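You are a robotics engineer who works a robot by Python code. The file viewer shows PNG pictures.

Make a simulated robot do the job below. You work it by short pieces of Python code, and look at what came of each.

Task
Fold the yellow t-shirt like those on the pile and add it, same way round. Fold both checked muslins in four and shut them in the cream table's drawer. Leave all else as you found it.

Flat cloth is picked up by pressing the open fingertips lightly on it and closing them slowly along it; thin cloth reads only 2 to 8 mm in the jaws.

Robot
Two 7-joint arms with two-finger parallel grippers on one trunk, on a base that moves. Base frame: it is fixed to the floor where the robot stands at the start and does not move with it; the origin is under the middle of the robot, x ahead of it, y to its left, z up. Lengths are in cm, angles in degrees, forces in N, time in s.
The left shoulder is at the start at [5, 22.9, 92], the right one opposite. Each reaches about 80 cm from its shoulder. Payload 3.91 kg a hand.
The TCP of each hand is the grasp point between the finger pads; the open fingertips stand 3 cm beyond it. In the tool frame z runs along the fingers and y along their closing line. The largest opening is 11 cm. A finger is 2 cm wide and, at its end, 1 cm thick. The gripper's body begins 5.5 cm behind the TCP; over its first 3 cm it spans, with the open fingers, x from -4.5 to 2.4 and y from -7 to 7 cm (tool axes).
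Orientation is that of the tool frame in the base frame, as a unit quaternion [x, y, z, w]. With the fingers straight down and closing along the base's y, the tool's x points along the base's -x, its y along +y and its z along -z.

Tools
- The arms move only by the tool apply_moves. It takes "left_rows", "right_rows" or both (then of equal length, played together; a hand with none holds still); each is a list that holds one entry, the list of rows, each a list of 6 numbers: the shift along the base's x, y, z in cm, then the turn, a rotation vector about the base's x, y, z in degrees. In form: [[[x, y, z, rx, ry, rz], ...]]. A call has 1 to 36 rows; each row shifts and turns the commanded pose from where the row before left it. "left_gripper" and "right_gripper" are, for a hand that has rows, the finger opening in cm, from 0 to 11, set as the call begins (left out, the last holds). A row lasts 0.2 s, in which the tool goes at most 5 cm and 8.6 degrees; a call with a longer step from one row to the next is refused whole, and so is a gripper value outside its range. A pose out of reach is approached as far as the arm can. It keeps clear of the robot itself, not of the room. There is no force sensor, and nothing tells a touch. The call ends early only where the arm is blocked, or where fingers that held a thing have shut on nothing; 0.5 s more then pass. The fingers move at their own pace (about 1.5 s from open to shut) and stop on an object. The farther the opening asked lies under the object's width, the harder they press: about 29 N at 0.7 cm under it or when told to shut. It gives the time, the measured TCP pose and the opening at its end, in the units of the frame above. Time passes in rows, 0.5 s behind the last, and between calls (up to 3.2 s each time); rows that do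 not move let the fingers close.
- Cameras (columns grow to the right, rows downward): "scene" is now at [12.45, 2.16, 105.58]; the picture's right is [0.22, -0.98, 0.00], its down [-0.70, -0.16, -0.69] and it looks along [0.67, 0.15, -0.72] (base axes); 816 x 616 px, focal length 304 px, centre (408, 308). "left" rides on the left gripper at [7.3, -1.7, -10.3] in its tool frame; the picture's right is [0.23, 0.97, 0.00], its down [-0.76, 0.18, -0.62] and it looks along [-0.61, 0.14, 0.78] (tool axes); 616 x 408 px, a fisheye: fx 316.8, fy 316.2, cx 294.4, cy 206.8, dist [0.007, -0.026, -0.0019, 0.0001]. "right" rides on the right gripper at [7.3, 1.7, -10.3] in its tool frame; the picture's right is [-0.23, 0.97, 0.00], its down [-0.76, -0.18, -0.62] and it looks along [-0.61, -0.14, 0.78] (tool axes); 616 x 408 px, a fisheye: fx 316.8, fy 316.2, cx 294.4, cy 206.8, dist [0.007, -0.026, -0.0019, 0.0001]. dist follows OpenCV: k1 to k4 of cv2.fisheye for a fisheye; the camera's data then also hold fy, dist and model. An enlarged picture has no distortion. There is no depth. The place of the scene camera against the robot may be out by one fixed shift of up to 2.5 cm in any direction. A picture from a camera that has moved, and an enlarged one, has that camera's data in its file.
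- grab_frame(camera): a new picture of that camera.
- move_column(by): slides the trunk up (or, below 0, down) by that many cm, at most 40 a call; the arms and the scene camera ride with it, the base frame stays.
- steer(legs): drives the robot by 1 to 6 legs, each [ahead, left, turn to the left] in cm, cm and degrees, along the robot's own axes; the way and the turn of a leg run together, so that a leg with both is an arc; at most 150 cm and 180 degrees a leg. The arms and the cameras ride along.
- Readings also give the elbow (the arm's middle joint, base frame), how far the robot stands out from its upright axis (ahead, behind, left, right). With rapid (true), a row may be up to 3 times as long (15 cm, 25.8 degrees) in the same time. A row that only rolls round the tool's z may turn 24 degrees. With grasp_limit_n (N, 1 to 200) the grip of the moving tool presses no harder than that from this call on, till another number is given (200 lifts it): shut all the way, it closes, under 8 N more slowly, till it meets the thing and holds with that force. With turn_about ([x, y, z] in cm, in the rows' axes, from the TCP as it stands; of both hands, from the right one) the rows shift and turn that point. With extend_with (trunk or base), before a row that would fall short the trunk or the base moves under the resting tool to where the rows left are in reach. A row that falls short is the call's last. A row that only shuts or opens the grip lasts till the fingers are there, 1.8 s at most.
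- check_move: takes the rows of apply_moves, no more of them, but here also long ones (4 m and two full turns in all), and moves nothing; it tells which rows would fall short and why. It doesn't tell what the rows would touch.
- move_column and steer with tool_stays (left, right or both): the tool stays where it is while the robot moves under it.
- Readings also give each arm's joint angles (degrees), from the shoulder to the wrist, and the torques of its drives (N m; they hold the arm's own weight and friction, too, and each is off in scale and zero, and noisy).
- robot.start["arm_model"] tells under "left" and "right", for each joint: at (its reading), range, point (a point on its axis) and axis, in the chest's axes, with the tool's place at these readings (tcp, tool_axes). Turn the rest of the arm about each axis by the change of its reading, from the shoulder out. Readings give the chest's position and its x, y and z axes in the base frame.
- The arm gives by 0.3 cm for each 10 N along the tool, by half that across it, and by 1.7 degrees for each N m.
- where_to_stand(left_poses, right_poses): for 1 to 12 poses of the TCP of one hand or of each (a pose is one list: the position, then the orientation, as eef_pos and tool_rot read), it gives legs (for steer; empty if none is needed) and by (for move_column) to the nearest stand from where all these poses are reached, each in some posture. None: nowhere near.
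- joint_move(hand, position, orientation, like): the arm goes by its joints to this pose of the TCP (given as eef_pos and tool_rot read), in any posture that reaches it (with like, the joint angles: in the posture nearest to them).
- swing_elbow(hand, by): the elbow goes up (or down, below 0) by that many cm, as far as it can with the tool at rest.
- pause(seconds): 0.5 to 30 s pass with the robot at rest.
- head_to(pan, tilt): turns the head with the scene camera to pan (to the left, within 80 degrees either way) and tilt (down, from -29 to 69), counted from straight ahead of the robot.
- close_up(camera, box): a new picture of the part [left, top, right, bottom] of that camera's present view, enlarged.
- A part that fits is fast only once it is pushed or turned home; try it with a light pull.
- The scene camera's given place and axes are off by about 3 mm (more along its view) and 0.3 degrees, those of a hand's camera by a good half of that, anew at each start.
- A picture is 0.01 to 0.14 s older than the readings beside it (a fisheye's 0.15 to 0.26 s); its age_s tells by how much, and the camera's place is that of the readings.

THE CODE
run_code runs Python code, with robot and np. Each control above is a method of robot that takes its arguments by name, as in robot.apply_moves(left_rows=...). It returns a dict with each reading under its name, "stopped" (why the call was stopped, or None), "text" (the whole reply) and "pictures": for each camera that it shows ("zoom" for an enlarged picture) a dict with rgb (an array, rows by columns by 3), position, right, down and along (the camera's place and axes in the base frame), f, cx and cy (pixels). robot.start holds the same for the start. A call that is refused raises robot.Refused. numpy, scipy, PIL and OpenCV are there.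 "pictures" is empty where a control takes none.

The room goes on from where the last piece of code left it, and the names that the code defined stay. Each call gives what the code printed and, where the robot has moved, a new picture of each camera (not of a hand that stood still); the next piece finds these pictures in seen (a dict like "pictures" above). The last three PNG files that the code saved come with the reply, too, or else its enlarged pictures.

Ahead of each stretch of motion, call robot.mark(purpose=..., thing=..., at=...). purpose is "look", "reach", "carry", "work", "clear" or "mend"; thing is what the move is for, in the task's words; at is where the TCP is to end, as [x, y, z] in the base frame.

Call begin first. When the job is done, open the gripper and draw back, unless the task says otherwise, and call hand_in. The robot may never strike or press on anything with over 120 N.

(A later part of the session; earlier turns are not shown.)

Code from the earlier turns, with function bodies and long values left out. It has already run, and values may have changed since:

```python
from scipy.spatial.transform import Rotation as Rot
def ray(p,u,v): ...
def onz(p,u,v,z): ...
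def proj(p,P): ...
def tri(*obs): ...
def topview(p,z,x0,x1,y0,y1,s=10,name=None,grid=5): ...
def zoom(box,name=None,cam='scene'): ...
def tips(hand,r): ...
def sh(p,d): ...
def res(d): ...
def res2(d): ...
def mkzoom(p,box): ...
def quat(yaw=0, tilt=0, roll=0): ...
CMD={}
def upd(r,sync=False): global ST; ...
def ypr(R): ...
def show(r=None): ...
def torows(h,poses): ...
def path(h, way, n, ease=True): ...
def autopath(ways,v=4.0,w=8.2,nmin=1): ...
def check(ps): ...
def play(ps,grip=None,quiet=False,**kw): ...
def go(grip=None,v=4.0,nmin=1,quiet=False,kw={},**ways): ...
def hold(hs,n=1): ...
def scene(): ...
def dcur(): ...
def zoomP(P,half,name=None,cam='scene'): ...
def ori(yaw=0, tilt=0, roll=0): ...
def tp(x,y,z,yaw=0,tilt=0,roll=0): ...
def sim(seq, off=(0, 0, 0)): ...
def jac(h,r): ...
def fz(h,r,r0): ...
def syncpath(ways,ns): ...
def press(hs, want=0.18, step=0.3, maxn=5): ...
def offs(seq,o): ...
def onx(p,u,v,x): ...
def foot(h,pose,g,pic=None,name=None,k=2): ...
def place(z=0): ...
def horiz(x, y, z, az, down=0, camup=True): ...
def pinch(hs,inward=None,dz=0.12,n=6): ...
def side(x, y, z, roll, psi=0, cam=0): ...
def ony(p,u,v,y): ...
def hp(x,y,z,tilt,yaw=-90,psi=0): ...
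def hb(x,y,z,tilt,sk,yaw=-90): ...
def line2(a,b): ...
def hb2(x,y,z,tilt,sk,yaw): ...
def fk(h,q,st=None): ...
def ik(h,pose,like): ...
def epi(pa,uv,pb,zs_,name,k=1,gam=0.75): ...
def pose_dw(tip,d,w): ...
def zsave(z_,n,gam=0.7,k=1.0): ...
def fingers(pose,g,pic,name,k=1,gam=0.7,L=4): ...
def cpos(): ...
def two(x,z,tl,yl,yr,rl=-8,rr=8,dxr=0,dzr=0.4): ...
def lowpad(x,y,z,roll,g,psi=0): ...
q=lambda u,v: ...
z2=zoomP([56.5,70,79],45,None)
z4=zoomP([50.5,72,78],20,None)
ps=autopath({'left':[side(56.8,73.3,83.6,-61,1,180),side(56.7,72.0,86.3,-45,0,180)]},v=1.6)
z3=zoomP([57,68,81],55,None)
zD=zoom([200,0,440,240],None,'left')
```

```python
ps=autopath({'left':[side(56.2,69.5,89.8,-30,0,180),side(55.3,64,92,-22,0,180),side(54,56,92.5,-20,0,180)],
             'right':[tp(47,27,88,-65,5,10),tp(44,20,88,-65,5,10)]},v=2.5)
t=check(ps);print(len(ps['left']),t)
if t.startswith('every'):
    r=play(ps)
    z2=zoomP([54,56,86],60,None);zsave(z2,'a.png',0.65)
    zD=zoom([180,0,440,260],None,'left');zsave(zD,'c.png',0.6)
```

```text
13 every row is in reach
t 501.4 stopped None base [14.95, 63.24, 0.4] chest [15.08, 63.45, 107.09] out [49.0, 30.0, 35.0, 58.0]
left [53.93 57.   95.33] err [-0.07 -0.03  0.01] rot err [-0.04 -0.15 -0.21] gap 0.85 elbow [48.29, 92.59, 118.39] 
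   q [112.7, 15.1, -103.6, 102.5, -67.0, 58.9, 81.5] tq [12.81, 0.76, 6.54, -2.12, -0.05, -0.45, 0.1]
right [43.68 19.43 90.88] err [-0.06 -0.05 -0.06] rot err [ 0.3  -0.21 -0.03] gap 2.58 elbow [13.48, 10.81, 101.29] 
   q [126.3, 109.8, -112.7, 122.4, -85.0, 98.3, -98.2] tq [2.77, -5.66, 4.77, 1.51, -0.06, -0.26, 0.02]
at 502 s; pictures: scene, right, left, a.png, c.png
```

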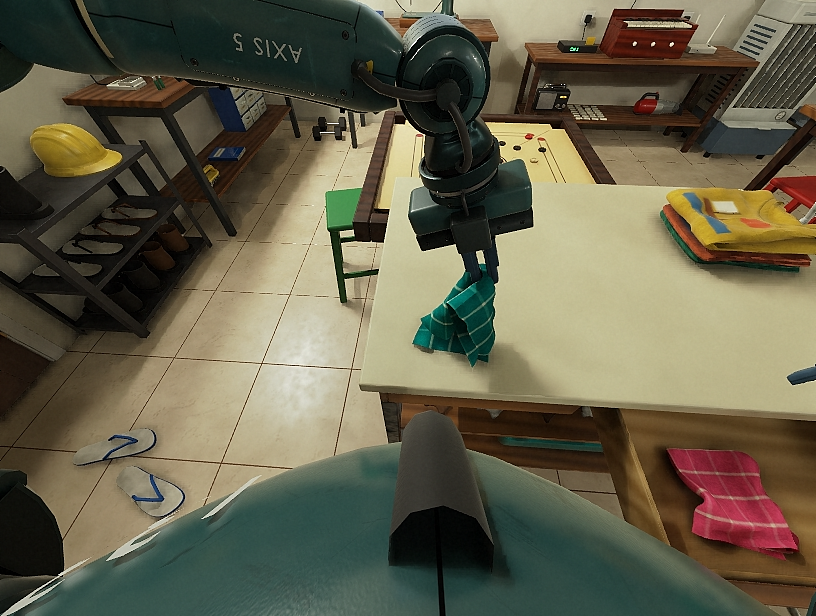

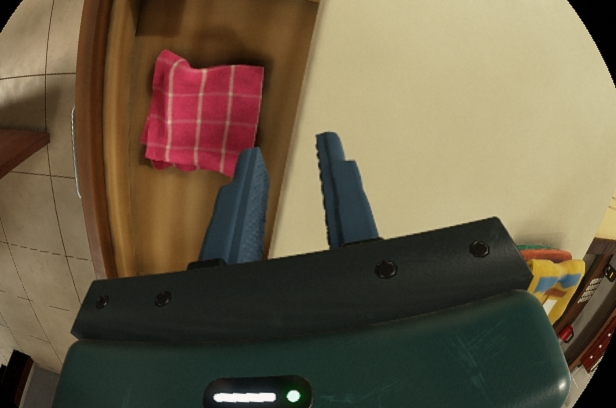

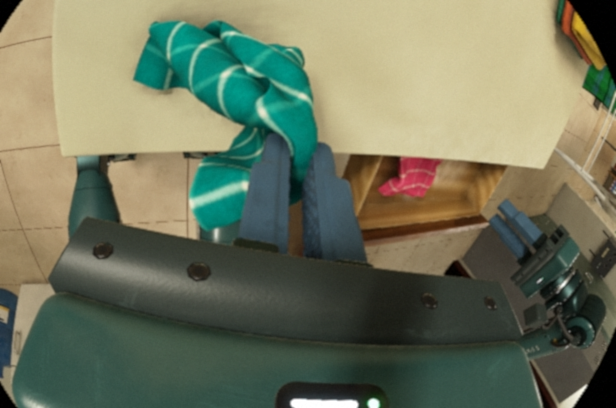

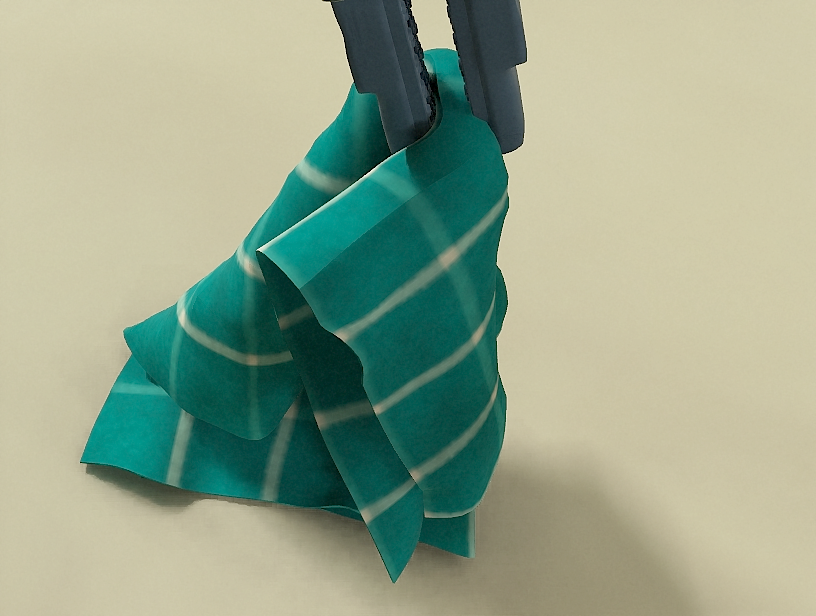

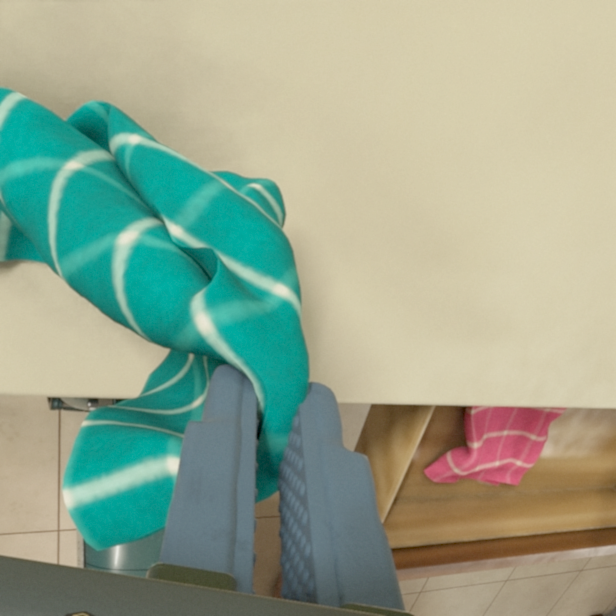

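```python
import linecache
ks=sorted([k for k in linecache.cache if k.startswith('code')],key=lambda s:int(s[4:]))
out=''
for k in ks:
    n=int(k[4:])
    if 188<=n<=206:
        out+='##### '+k+'\n'+''.join(linecache.getlines(k))+'\n'
print(out[-9000:])
```

```text
##### code188
pc=pose_dw((41.9,30.1,95.05),(0.05,-1,0),(-0.70,0,0.71))
d_=pc[1].as_matrix()[:,2]
ps=syncpath({'left':[(pc[0]-5*d_,pc[1]),pc]},[6,4]);c=check(ps);print(c)
robot.mark(purpose='reach',thing='teal checked muslin',at=[41.8,33.1,95])
if 'every' in c:
    r=play(ps)
    zsA2=zoomP((42,31,96),45,None);zsave(zsA2,'z.png')
    zlA2=zoom([190,20,430,260],None,'left');zsave(zlA2,'z2.png')
##### code189
r=play(hold(['left'],1),grip={'left':0},grasp_limit_n=20)
zsA2=zoomP((42,31,96),45,None);zsave(zsA2,'z.png')
zlA2=zoom([190,20,430,260],None,'left');zsave(zlA2,'z2.png')
##### code190
L=[side(43,37,100,-55,0,115),tp(44,43,111.5,yaw=90,roll=-8)]
Rr=[tp(46,23,114,yaw=-140,tilt=8,roll=28),tp(45,28,98,yaw=-95,tilt=0,roll=55)]
ps=syncpath({'left':L,'right':Rr},[7,9]);c=check(ps);print(c)
print([round(float(np.linalg.norm((a[0]+3*a[1].as_matrix()[:,2])-(b[0]+3*b[1].as_matrix()[:,2]))),1) for a,b in zip(ps['left'],ps['right'])])
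print(max(np.linalg.norm(np.array(torows(h,ps[h]))[:,3:],axis=1).max() for h in ps))
robot.mark(purpose='work',thing='teal checked muslin',at=[44,43.4,114.5])
if 'every' in c:
    r=play(ps)
    zs=zoomP((44,36,96),170,None);zsave(zs,'z.png')
##### code191
robot.mark(purpose='reach',thing='teal checked muslin',at=[44.5,25,91])
Rr=[tp(45,28,98,yaw=-95,tilt=0,roll=55),tp(45,26.5,97.5,yaw=-93,tilt=0,roll=62),horiz(44.5,27.5,91,88,0,True)]
ps=syncpath({'right':Rr},[2,2,5]);c=check(ps);print(c)
if 'every' in c:
    r=play(ps,grip={'right':4.5})
    print(ST['clock'])
##### code192
zsA=sh(zoom([300,160,500,311]),dcur());zsave(zsA,'z.png',0.65)
zrA=zoom([200,0,360,160],None,'right');zsave(zrA,'z2.png',0.65,1.3)
zlA=zoom([200,0,400,200],None,'left');zsave(zlA,'z3.png',0.65,1.3)
##### code193
print('B',tri((zrA,645/1.3,293/1.3),(zlA,197/1.3,377/1.3)))
print('hem st1',tri((zrA,590/1.3,135/1.3),(zlA,222/1.3,413/1.3)),tri((zrA,590/1.3,135/1.3),(zlA,213/1.3,381/1.3)))
print('A',tri((zrA,197/1.3,643/1.3),(zlA,538/1.3,438/1.3)))
print('bulge',tri((zrA,640/1.3,395/1.3),(zlA,275/1.3,197/1.3)))
zlA2=zoom([235,60,305,130],None,'left');zsave(zlA2,'z3.png',0.65,1.3)
zrA2=zoom([290,0,350,90],None,'right');zsave(zrA2,'z2.png',0.65,1.3)
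##### code194
robot.mark(purpose='reach',thing='teal checked muslin',at=[37.5,31.4,94.3])
n=14
s=np.arange(1,n+1)/n;s=0.5*s+0.5*(0.5-0.5*np.cos(np.pi*s))
L=[tp(44,43,111.5,yaw=90+175*a,roll=-8) for a in s]
ps={'left':L,'right':path('right',[horiz(35.5,35,94.3,62,0,True)],n)}
ps2={'left':L,'right':ps['right']}
print(check(ps))
for x in (44,):
    print(sim([{'right':horiz(35.5,35,94.3,62,0,True)},{'right':horiz(41,45.5,94.3,62,0,True)}]))
##### code195
r=play(ps)
print(ST['clock'])
##### code196
zsA=sh(zoom([290,160,490,311]),dcur());zsave(zsA,'z.png',0.65)
zrA=zoom([190,0,390,200],None,'right');zsave(zrA,'z2.png',0.65,1.3)
zlA=zoom([200,0,400,200],None,'left');zsave(zlA,'z3.png',0.65,1.3)
##### code197
k=1.3
pts={}
for nm,a,b in [('B',(466,386),(603,541)),('B lip base',(450,381),(597,541)),('hem f1',(425,404),(548,560)),('hem f2',(345,467),(430,605)),('st end',(445,305),(586,383)),('cross11',(381,333),(515,418)),('cross12',(296,393),(404,473)),('st2 end',(417,216),(538,210)),('cross21',(340,246),(463,259))]:
    X,e=tri((zsA,*a),(zrA,b[0]/k,b[1]/k));pts[nm]=X;print(nm,X.round(2),e)
print('behind?',tri((zsA,388,478),(zrA,540/k,665/k)),tri((zsA,388,478),(zrA,655/k,600/k)))
zrA2=zoom([310,60,370,150],None,'right');zsave(zrA2,'z2.png',0.65,1.3)
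##### code198
pb=horiz(41.7,42.9,92.7,100,14,True);d_=pb[1].as_matrix()[:,2]
pre=(pb[0]-6.5*d_,pb[1])
ps=autopath({'right':[horiz(39.5,34.5,94.3,80,7,True),pre]},v=2.5);c=check(ps);print(len(ps['right']),c)
robot.mark(purpose='reach',thing='teal checked muslin',at=[42.2,40,93.4])
if 'every' in c:
    r=play(ps)
    zrB=zoom([190,0,410,220],None,'right');fingers(pb,3.6,zrB,'f.png')
##### code199
zsB=sh(zoom([290,160,490,311]),dcur());zsave(zsB,'z.png',0.65)
zrB=zoom([190,0,410,220],None,'right');zsave(zrB,'z2.png',0.65)
for a,b in [((550,180),(325,110)),((592,347),(361,263)),((627,492),(386,386))]: print(tri((zrA,a[0]/k,a[1]/k),(zrB,*b)))
##### code200
for nm,a,b in [('B',(461,389),(280,440)),('B alt',(461,389),(305,433)),('lip',(444,387),(305,433)),('st',(440,306),(312,312)),('c11',(377,334),(272,325))]: print(nm,tri((zsB,*a),(zrB,*b)))
pb=horiz(41.85,41.85,93.1,97,12,True)
fingers(pb,3.4,zrB,'f.png');fingers(pb,3.4,zsB,'f2.png')
##### code201
pb=horiz(41.8,42.05,93.0,97,12,True);d_=pb[1].as_matrix()[:,2]
ps=syncpath({'right':[(pb[0]-3*d_,pb[1]),pb]},[2,3])
r=play(ps,grip={'right':3.1})
zsB=zoomP((42,41,93),45,None);zsave(zsB,'z.png',0.65)
zrB=zoom([190,20,410,240],None,'right');zsave(zrB,'z2.png',0.65)
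##### code202
print(tri((zsB,400,240),(zrB,295,348)),tri((zsB,309,273),(zrB,232,360)))
P,R=CMD['right']
r=play({'right':[(P+[0.25,0.1,0],R),(P+[0.3,0.2,0],R)]+[(P+[0.3,0.2,0],R)]*4},grip={'right':0},grasp_limit_n=20)
zsB=zoomP((42,41,93),45,None);zsave(zsB,'z.png',0.65)
zrB=zoom([190,20,410,240],None,'right');zsave(zrB,'z2.png',0.65)
##### code203
robot.mark(purpose='work',thing='teal checked muslin',at=[46,34.5,109])
L=[tp(44.5,43.3,110,yaw=268,roll=-8),tp(46,43.7,106,yaw=272,roll=-10)]
Rr=[tp(43,33,95.5,yaw=-87,roll=52),tp(46,25.2,106,yaw=-90,roll=12)]
ps=syncpath({'left':L,'right':Rr},[6,8]);c=check(ps);print(c)
print([round(float(np.linalg.norm((a[0]+3*a[1].as_matrix()[:,2])-(b[0]+3*b[1].as_matrix()[:,2]))),1) for a,b in zip(ps['left'],ps['right'])])
if 'every' in c:
    r=play(ps)
    zs=zoomP((46,34.5,95),150,None);zsave(zs,'z.png')
    zs2=zoomP((46,43.7,104),45,None);zsave(zs2,'z2.png')
##### code204
robot.mark(purpose='mend',thing='teal checked muslin',at=[43,45,92])
L=[tp(42.5,37.5,97.5,yaw=262,roll=-42)]
Rr=[tp(46,28.5,110.5,yaw=-90,roll=0)]
ps=syncpath({'left':L,'right':Rr},[7]);c=check(ps);print(c)
print([round(float(np.linalg.norm((a[0]+3*a[1].as_matrix()[:,2])-(b[0]+3*b[1].as_matrix()[:,2]))),1) for a,b in zip(ps['left'],ps['right'])])
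L2=[tp(42.3,38.3,97.8,yaw=260,roll=-44),tp(41.5,42,98,yaw=215,roll=-55),tp(42,44,95,yaw=150,roll=-70),horiz(43,42,92,-82,10,True)]
print(sim([{'left':L[0],'right':Rr[0]}]+[{'left':a,'right':Rr[0]} for a in L2]))
##### code205
L=[tp(40.5,37.5,98.5,yaw=262,roll=-42)]
Rr=[tp(43.5,28.5,112,yaw=-90,roll=0)]
ps=syncpath({'left':L,'right':Rr},[7]);c=check(ps);print(c)
if 'every' in c:
    r=play(ps,quiet=True)
    L2=[tp(40.5,37.6,98.5,yaw=262,roll=-42),tp(40.3,40.5,100,yaw=250,roll=-48),tp(40.5,43,98,yaw=200,roll=-60),tp(41,43.5,95.5,yaw=145,roll=-72),horiz(41.5,42,94,-82,10,True)]
    ps=syncpath({'left':L2},[2,3,7,7,7]);c=check(ps);print(c,np.linalg.norm(np.array(torows('left',ps['left']))[:,3:],axis=1).max())
    if 'every' in c:
        r=play(ps,grip={'left':4.2})
##### code206
zsA=sh(zoom([380,150,610,324]),dcur());zsave(zsA,'z.png',0.65)
zrA=zoom([200,0,400,200],None,'right');zsave(zrA,'z2.png',0.65,1.3)
zsT=sh(zoom([420,20,620,171]),dcur());zsave(zsT,'z3.png',0.65)
at 502 s; pictures: none, as the robot has not moved
```

```python
zS=zoomP([53,59,80],45,None);zsave(zS,'a.png',0.55)
topview(zS,77.8,46,66,50,72,40,'b.png',grid=1)
zL=zoom([110,0,350,240],None,'left');zsave(zL,'c.png',0.6,1.4)
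```

```text
at 502 s; pictures: a.png, b.png, c.png
```

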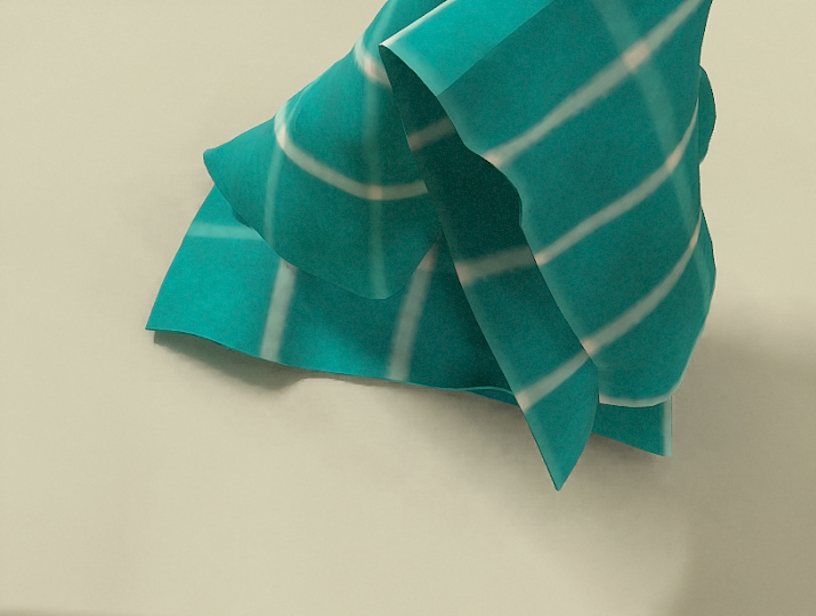

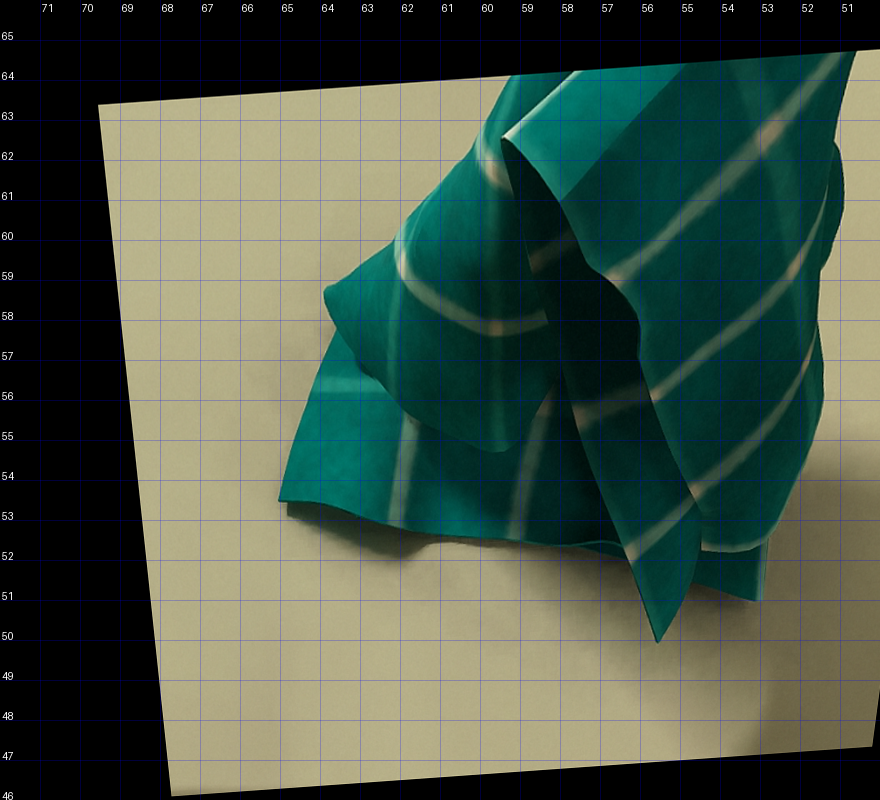

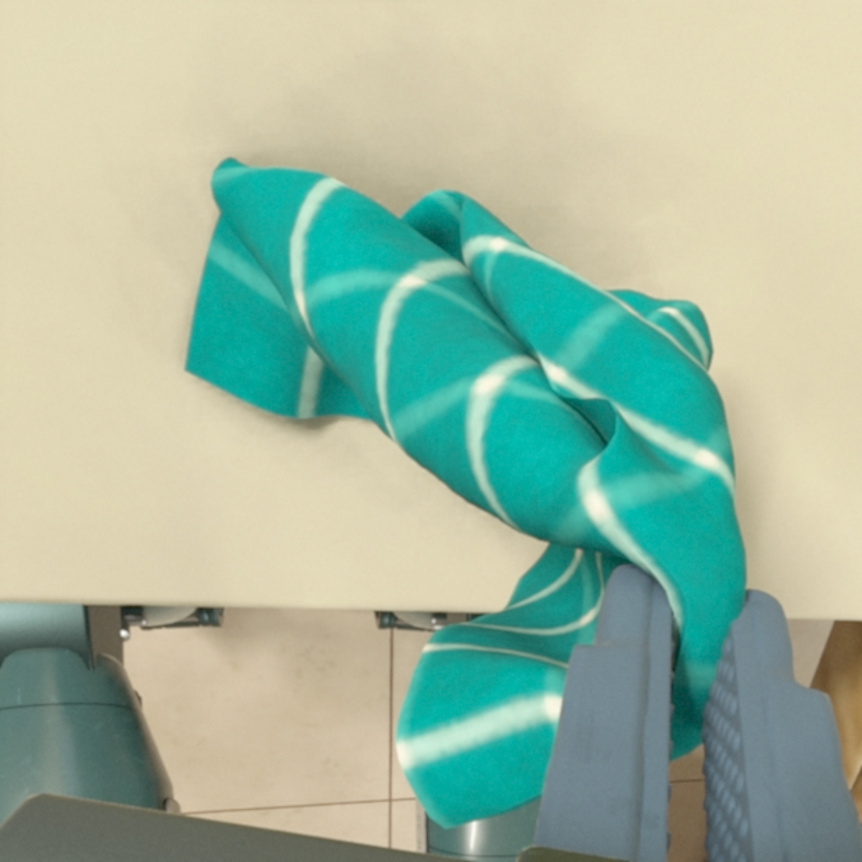

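```python
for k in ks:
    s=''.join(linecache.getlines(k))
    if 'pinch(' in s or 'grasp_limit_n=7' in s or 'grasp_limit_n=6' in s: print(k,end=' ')
print()
out=''
for k in ks:
    n=int(k[4:]);s=''.join(linecache.getlines(k))
    if 'muslin' in s and 'robot.mark' in s and n<188:
        import re
        out+='## %s %s\n'%(k,re.findall(r"robot.mark\((.*)\)",s))
print(out)
print('tri (0,13.25)',tri((zS,205,155),(zL,225/1.4,162/1.4)),'C1',tri((zS,146,329),(zL,186/1.4,370/1.4)))
```

```text
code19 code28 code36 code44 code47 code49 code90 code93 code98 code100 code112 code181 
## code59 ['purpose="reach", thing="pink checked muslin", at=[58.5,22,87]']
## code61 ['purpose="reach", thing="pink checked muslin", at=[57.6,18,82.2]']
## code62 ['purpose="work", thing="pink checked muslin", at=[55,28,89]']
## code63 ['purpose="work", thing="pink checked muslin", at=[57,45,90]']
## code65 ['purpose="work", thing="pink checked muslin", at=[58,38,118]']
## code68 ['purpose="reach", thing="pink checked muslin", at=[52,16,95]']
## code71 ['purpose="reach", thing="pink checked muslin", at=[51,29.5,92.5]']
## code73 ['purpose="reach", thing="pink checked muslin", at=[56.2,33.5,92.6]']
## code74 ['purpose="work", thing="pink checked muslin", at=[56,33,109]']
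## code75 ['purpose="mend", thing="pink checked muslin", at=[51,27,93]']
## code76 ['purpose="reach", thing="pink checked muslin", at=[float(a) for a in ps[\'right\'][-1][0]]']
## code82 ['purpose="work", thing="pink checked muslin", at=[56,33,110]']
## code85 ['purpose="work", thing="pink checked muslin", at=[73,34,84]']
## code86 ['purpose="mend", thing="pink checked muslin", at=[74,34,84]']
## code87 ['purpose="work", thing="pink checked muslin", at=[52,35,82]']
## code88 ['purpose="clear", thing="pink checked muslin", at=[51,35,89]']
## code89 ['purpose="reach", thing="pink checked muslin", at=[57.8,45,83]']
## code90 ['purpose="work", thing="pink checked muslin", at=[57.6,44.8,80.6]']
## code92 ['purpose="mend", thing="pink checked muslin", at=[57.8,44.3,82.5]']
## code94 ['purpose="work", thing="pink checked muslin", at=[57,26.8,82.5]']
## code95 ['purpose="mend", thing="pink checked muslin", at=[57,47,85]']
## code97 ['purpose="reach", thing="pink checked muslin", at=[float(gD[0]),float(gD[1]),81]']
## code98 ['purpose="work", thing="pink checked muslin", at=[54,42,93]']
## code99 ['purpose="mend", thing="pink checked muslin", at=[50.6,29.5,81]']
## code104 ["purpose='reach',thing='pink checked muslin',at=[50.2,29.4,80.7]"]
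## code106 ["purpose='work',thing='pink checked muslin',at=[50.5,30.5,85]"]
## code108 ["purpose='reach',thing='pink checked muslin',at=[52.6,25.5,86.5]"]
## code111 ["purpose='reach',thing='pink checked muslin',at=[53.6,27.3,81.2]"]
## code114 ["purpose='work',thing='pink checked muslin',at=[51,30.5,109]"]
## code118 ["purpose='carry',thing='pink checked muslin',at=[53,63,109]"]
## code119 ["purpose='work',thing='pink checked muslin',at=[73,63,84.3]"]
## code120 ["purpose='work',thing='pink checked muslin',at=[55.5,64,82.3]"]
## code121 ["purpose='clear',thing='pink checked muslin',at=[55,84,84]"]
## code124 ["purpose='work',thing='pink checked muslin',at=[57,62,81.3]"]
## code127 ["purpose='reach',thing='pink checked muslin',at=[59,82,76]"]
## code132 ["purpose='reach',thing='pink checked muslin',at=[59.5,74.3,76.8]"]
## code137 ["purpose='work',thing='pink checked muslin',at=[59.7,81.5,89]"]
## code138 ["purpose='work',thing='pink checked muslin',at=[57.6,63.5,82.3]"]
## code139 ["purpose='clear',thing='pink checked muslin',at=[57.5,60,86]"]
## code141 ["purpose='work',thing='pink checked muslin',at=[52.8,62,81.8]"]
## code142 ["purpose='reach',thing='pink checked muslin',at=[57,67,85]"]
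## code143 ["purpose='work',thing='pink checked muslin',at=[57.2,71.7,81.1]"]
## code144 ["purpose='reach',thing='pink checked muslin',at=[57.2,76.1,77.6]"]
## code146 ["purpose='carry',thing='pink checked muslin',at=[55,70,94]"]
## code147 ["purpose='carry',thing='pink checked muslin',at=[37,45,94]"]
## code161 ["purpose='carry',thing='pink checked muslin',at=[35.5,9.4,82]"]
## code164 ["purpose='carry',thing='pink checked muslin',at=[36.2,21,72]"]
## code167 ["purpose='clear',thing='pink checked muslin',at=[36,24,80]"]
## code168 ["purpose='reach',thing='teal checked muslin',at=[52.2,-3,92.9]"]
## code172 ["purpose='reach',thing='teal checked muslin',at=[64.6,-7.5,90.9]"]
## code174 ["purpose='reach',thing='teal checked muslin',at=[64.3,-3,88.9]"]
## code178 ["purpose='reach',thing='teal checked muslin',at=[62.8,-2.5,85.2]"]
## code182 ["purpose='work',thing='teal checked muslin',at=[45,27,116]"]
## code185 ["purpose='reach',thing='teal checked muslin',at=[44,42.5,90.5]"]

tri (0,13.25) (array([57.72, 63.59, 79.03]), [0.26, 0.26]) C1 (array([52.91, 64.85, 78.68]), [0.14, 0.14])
at 502 s; pictures: none, as the robot has not moved
```

```python
wl=[side(55,58,99,-15,0,180),side(59,65,111,-8,0,180)]
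wr=[tp(52,27,89,-80,3,40),horiz(58,46,90,90,5,True)]
ps=autopath({'left':wl,'right':wr},v=3.0)
t=check(ps);print(len(ps['left']),t)
robot.mark(purpose='mend',thing='teal checked muslin: let it hang to take two corners',at=[59,65.4,114])
if t.startswith('every'):
    r=play(ps,grip={'right':4.0})
```

```text
13 every row is in reach
t 505.5 stopped None base [14.95, 63.25, 0.4] chest [15.08, 63.45, 107.13] out [54.0, 30.0, 36.0, 57.0]
left [ 58.96  65.41 114.04] err [-0.04 -0.01  0.07] rot err [-0.02  0.23 -0.02] gap 0.65 elbow [44.31, 93.19, 125.29] 
   q [127.3, 16.3, -95.8, 77.3, -52.1, 95.3, 63.5] tq [12.91, 1.01, 5.3, -2.8, 0.05, -0.19, 0.05]
right [57.99 42.96 90.24] err [-0.01 -0.05 -0.02] rot err [ 0.13 -0.06 -0.17] gap 3.98 elbow [34.0, 12.8, 106.29] 
   q [90.5, 66.5, -119.0, 95.4, 7.7, 61.7, -119.9] tq [9.6, 0.29, 4.75, 1.73, 0.67, 0.22, 0.05]
at 506 s; pictures: scene, right, left
```

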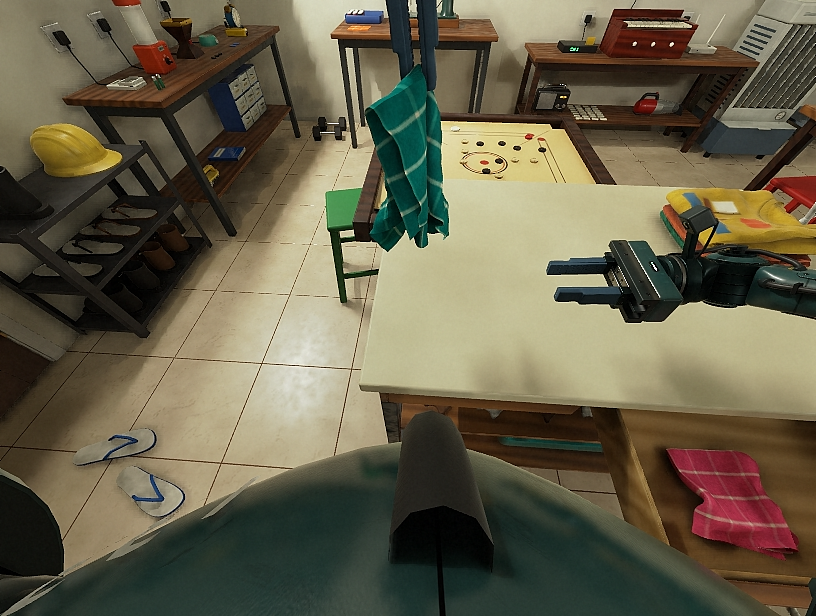

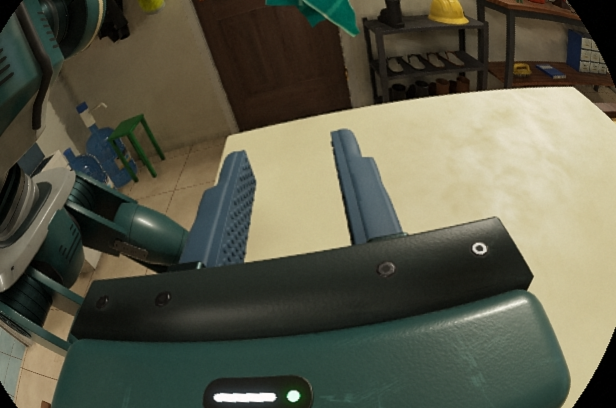

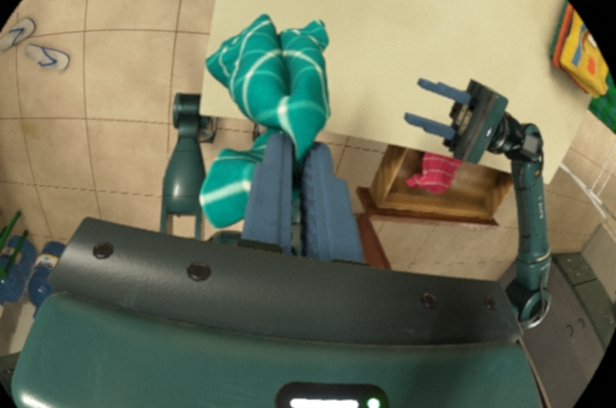

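```python
zsA=sh(zoom([320,120,500,256]),dcur());zsave(zsA,'a.png',0.6,1.2)
zrA=zoom([255,0,375,120],None,'right');zsave(zrA,'b.png',0.6,1.3)
zlA=zoom([190,0,350,160],None,'left');zsave(zlA,'c.png',0.65,1.3)
```

```text
at 507 s; pictures: a.png, b.png, c.png
```

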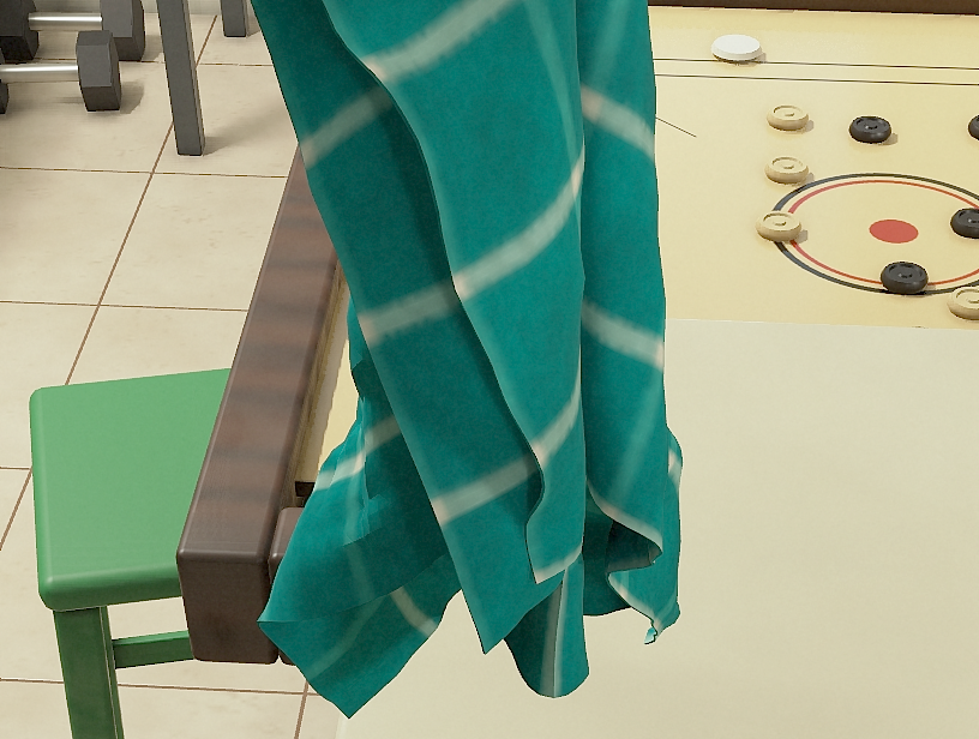

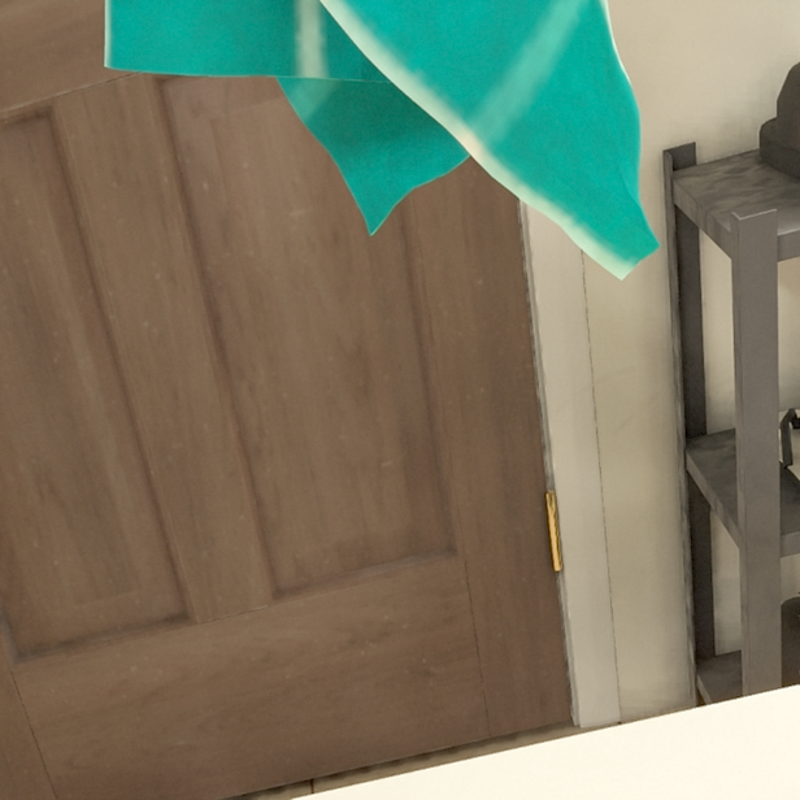

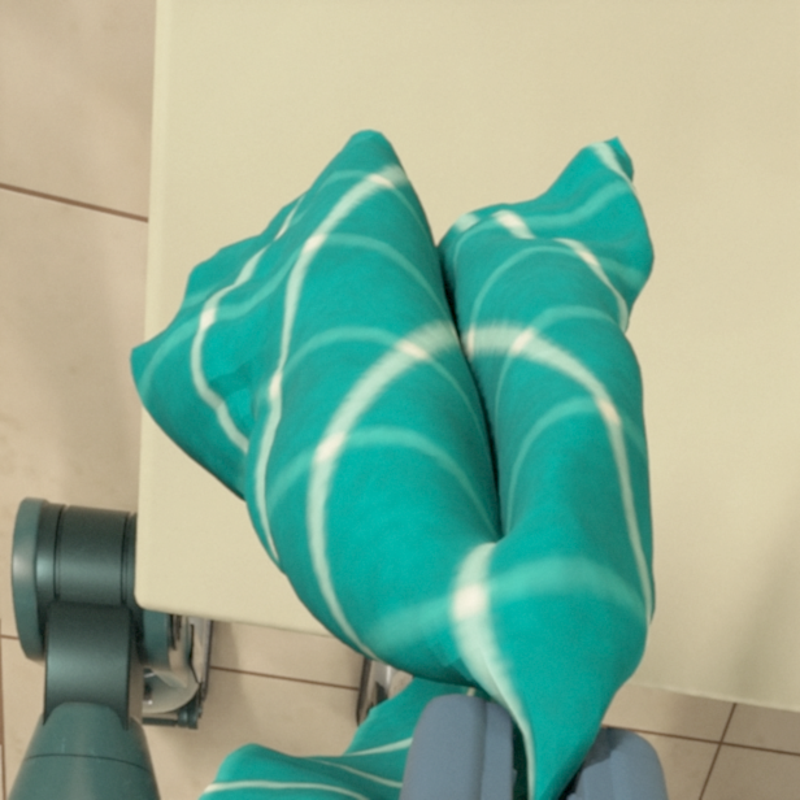

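```python
a=lambda u,v:(zsA,u/1.2,v/1.2);b=lambda u,v:(zrA,u/1.3,v/1.3);c=lambda u,v:(zlA,u/1.3,v/1.3)
for nm,o in [('C2',(a(647,642),b(623,279))),('C2b',(a(662,630),b(659,246))),('hemA st1',(a(652,615),b(472,140))),('C1',(a(348,717),b(372,235))),('C2 l',(b(659,246),c(617,138))),('st1 l',(b(472,140),c(634,178)))]:
    X,e=tri(*o);print(nm,X.round(2),e)
zs2=sh(zoom([425,195,475,250]),dcur());zsave(zs2,'a.png',0.6,1.2)
epi(zrA,[(623/1.3,279/1.3),(472/1.3,140/1.3),(330/1.3,5/1.3),(640/1.3,120/1.3)],zs2,np.arange(88,100,0.5),'b.png',k=2,gam=0.6)
```

```text
C2 [64.24 61.84 90.98] [0.11, 0.11]
C2b [64.66 61.45 91.27] [0.27, 0.27]
hemA st1 [62.2  61.88 93.39] [0.04, 0.04]
C1 [60.71 69.68 90.9 ] [0.11, 0.11]
C2 l [64.61 61.22 91.55] [0.17, 0.17]
st1 l [63.05 61.19 93.48] [0.89, 0.89]
at 507 s; pictures: a.png, b.png
```

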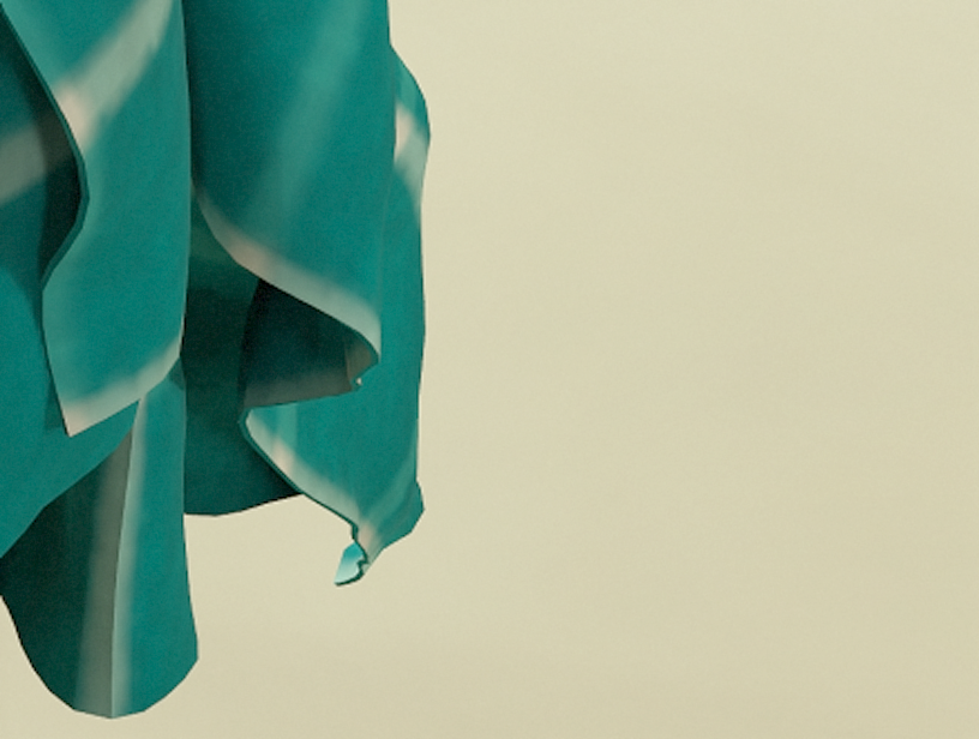

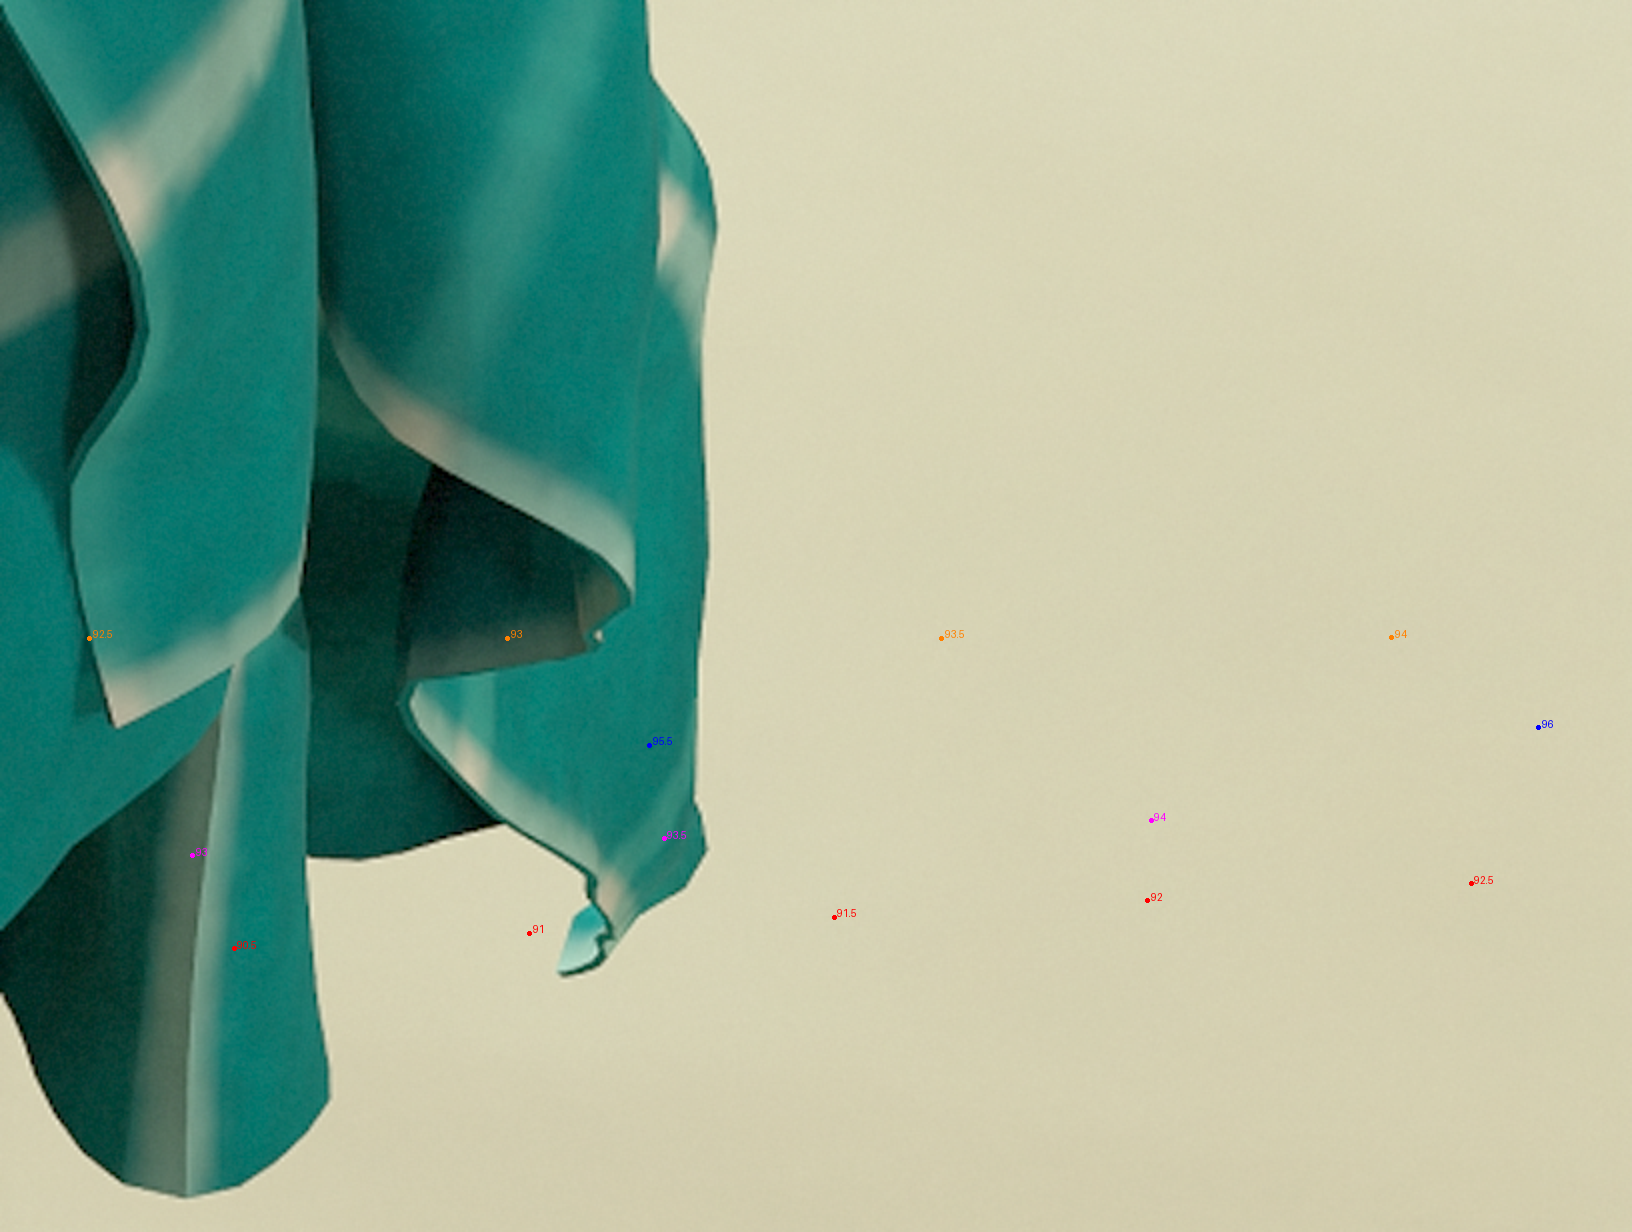

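```python
n=14
s=np.arange(1,n+1)/n;s=0.45*s+0.55*(0.5-0.5*np.cos(np.pi*s))
P0,R0=CMD['left'];T0=P0+3*R0.as_matrix()[:,2]
L=[]
for q in s:
    R=Rot.from_euler('z',-90*q,degrees=True)*R0
    T=T0+q*np.array([3.0,-1.0,6.0]);L.append((T-3*R.as_matrix()[:,2],R))
Rr=path('right',[horiz(58.8,49.5,93.6,90,-25,True)],n)
ps={'left':L,'right':Rr};t=check(ps);print(t)
print(sim([{'right':horiz(58.8,49.5,93.6,90,-25,True)},{'right':horiz(58.8,60.5,98.7,90,-25,True)},{'right':tp(59,58,105,-90,0,60)},{'right':tp(59,56,114,-90,0,0)}]))
robot.mark(purpose='mend',thing='teal checked muslin: present a corner',at=[58.8,46.8,92.3])
if t.startswith('every'):
    r=play(ps)
```

```text
every row is in reach
right hand would fall short: row 4 (row 4: the arm would meet the other arm; short by 0.9 cm and 5.0 degrees; the last pose is in reach with the trunk moved by 5.0 cm; with extend_with the robot looks for a place from which the rows are in reach)
t 510.7 stopped None base [14.94, 63.25, 0.4] chest [15.06, 63.45, 107.11] out [55.0, 30.0, 30.0, 54.0]
left [ 62.34  63.95 119.98] err [-0.08 -0.05  0.01] rot err [ 0.09 -0.3   0.08] gap 0.65 elbow [42.91, 80.99, 127.49] 
   q [133.3, -6.6, -115.7, 35.5, -35.7, 115.2, -47.3] tq [13.93, 3.35, 1.96, -3.48, 0.13, -0.05, 0.07]
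right [58.77 46.77 92.31] err [-0.03 -0.01 -0.02] rot err [-0.04  0.14 -0.09] gap 3.98 elbow [37.7, 15.8, 100.9] 
   q [72.5, 56.4, -108.4, 89.3, 31.6, 76.1, -136.7] tq [11.47, 2.35, 4.63, 3.09, 0.5, 0.37, 0.09]
at 511 s; pictures: scene, right, left
```

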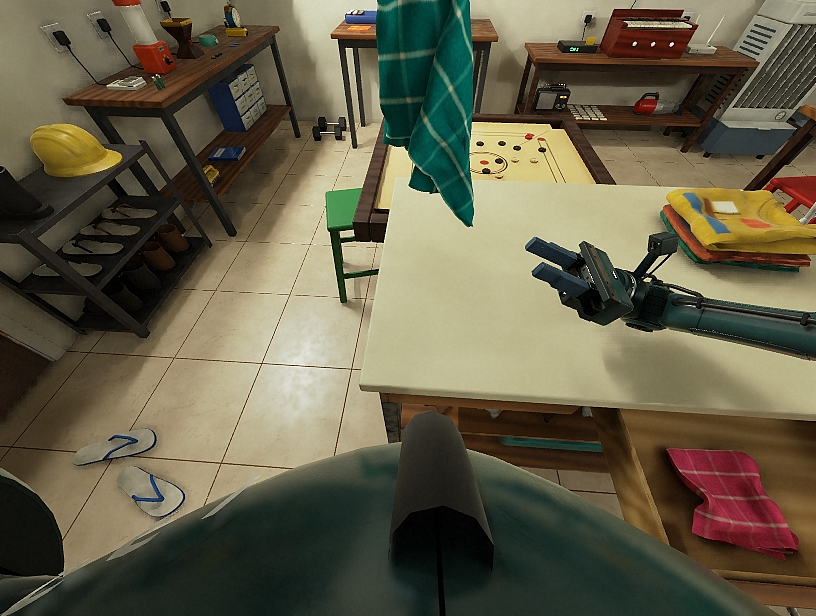

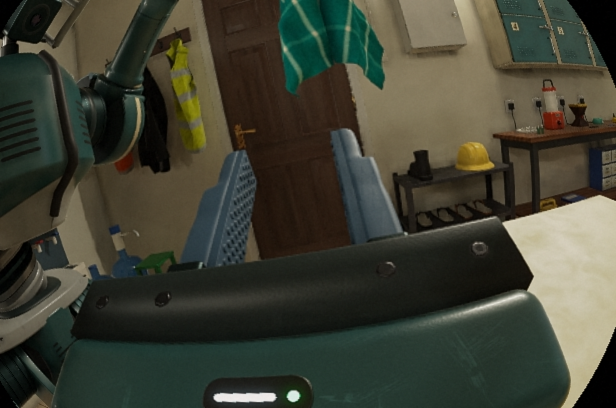

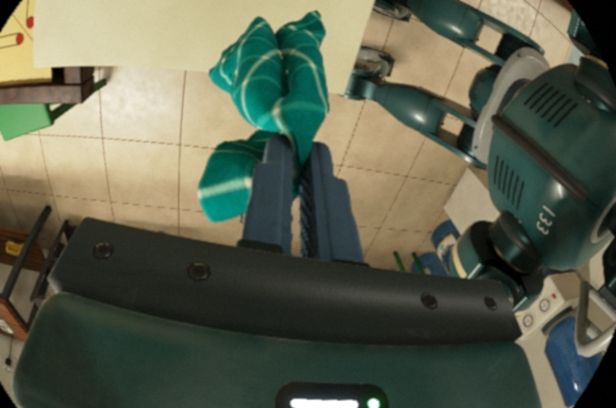

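```python
zsA=sh(zoom([400,140,520,231]),dcur());zsave(zsA,'a.png',0.6,1.2)
zrA=zoom([250,0,370,120],None,'right');zsave(zrA,'b.png',0.6,1.3)
zlA=zoom([270,0,350,80],None,'left');zsave(zlA,'c.png',0.65,1.3)
```

```text
at 512 s; pictures: a.png, b.png, c.png
```

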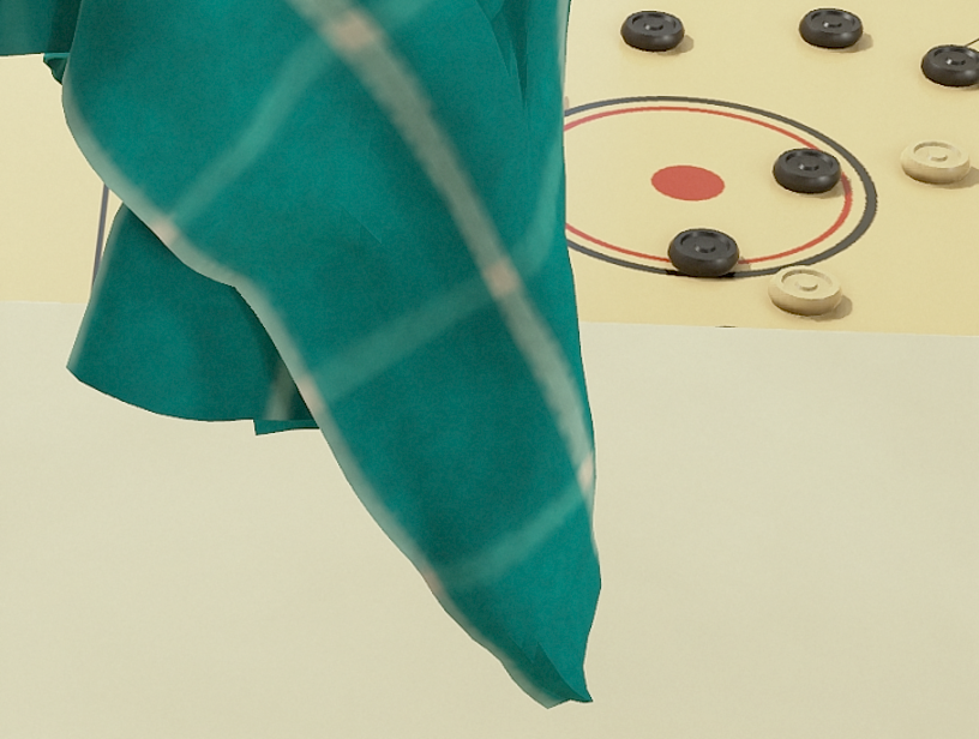

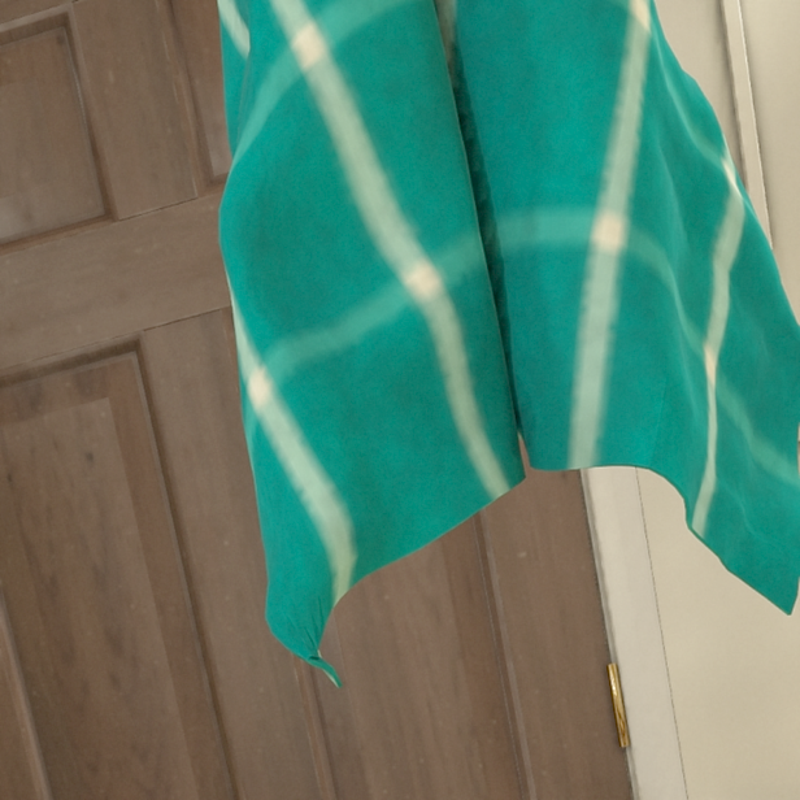

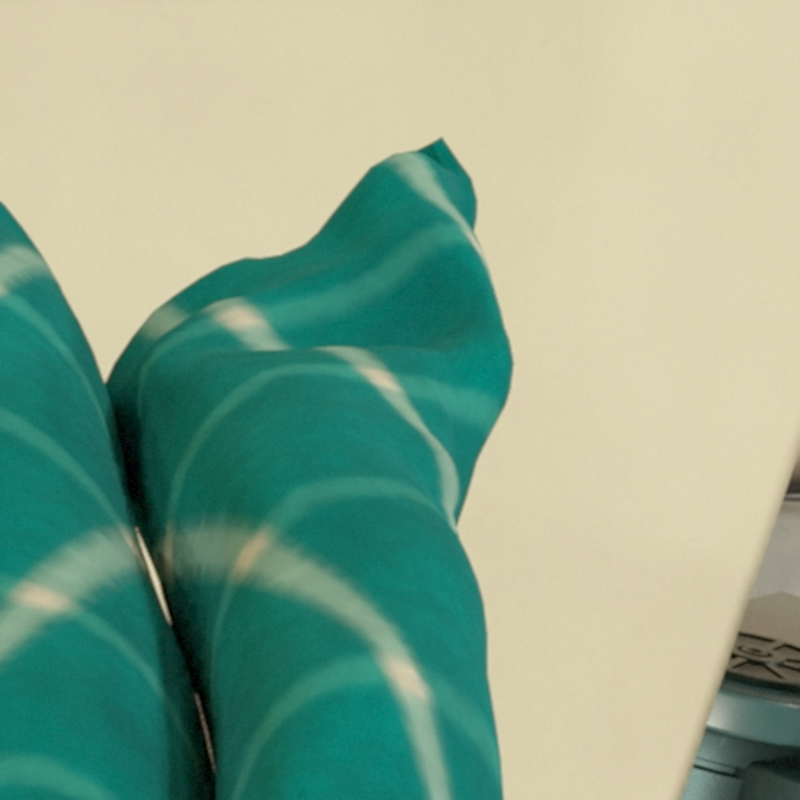

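```python
a=lambda u,v:(zsA,u/1.2,v/1.2);b=lambda u,v:(zrA,u/1.3,v/1.3);c=lambda u,v:(zlA,u/1.3,v/1.3)
Q={}
for nm,o in [('tip',(a(548,708),b(340,686))),('kink',(a(592,700),b(312,660))),('kink l',(c(441,138),b(312,660))),('hb1',(b(340,598),c(405,155))),('hb1 s',(b(340,598),a(601,575))),('x11',(a(585,475),b(258,388))),('x11 l',(c(470,232),b(258,388))),('x21',(b(425,283),c(237,318))),('hb2',(b(500,490),c(160,322))),('C1',(a(256,435),b(792,613)))]:
    X,e=tri(*o);Q[nm]=X;print(nm,X.round(2),e)
o,d=ray(zsA,432/1.2,580/1.2)
for x in np.arange(57,60.1,0.5):
    X=o+d*(x-o[0])/d[0];print(X.round(2),np.linalg.norm(X-Q['tip']).round(2),np.linalg.norm(X-Q['x11']).round(2))
```

```text
tip [59.13 58.8  96.99] [0.15, 0.15]
kink [58.85 58.21 97.37] [0.14, 0.14]
kink l [58.76 57.83 97.48] [0.2, 0.2]
hb1 [59.3  58.05 98.22] [0.2, 0.2]
hb1 s [59.64 58.3  98.47] [0.29, 0.29]
x11 [ 58.81  58.91 101.14] [0.18, 0.18]
x11 l [ 58.86  58.42 101.18] [0.06, 0.06]
x21 [ 61.37  59.61 102.27] [0.11, 0.11]
hb2 [61.88 60.13 99.46] [0.17, 0.17]
C1 [66.55 63.35 96.89] [0.21, 0.21]
[ 57.   61.  100.4] 4.58 2.87
[ 57.5   60.95 100.06] 4.09 2.66
[58.   60.9  99.72] 3.63 2.58
[58.5  60.85 99.38] 3.22 2.64
[59.   60.8  99.04] 2.87 2.83
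[59.5  60.76 98.71] 2.63 3.13
[60.   60.71 98.37] 2.51 3.51
at 512 s; pictures: none, as the robot has not moved
```

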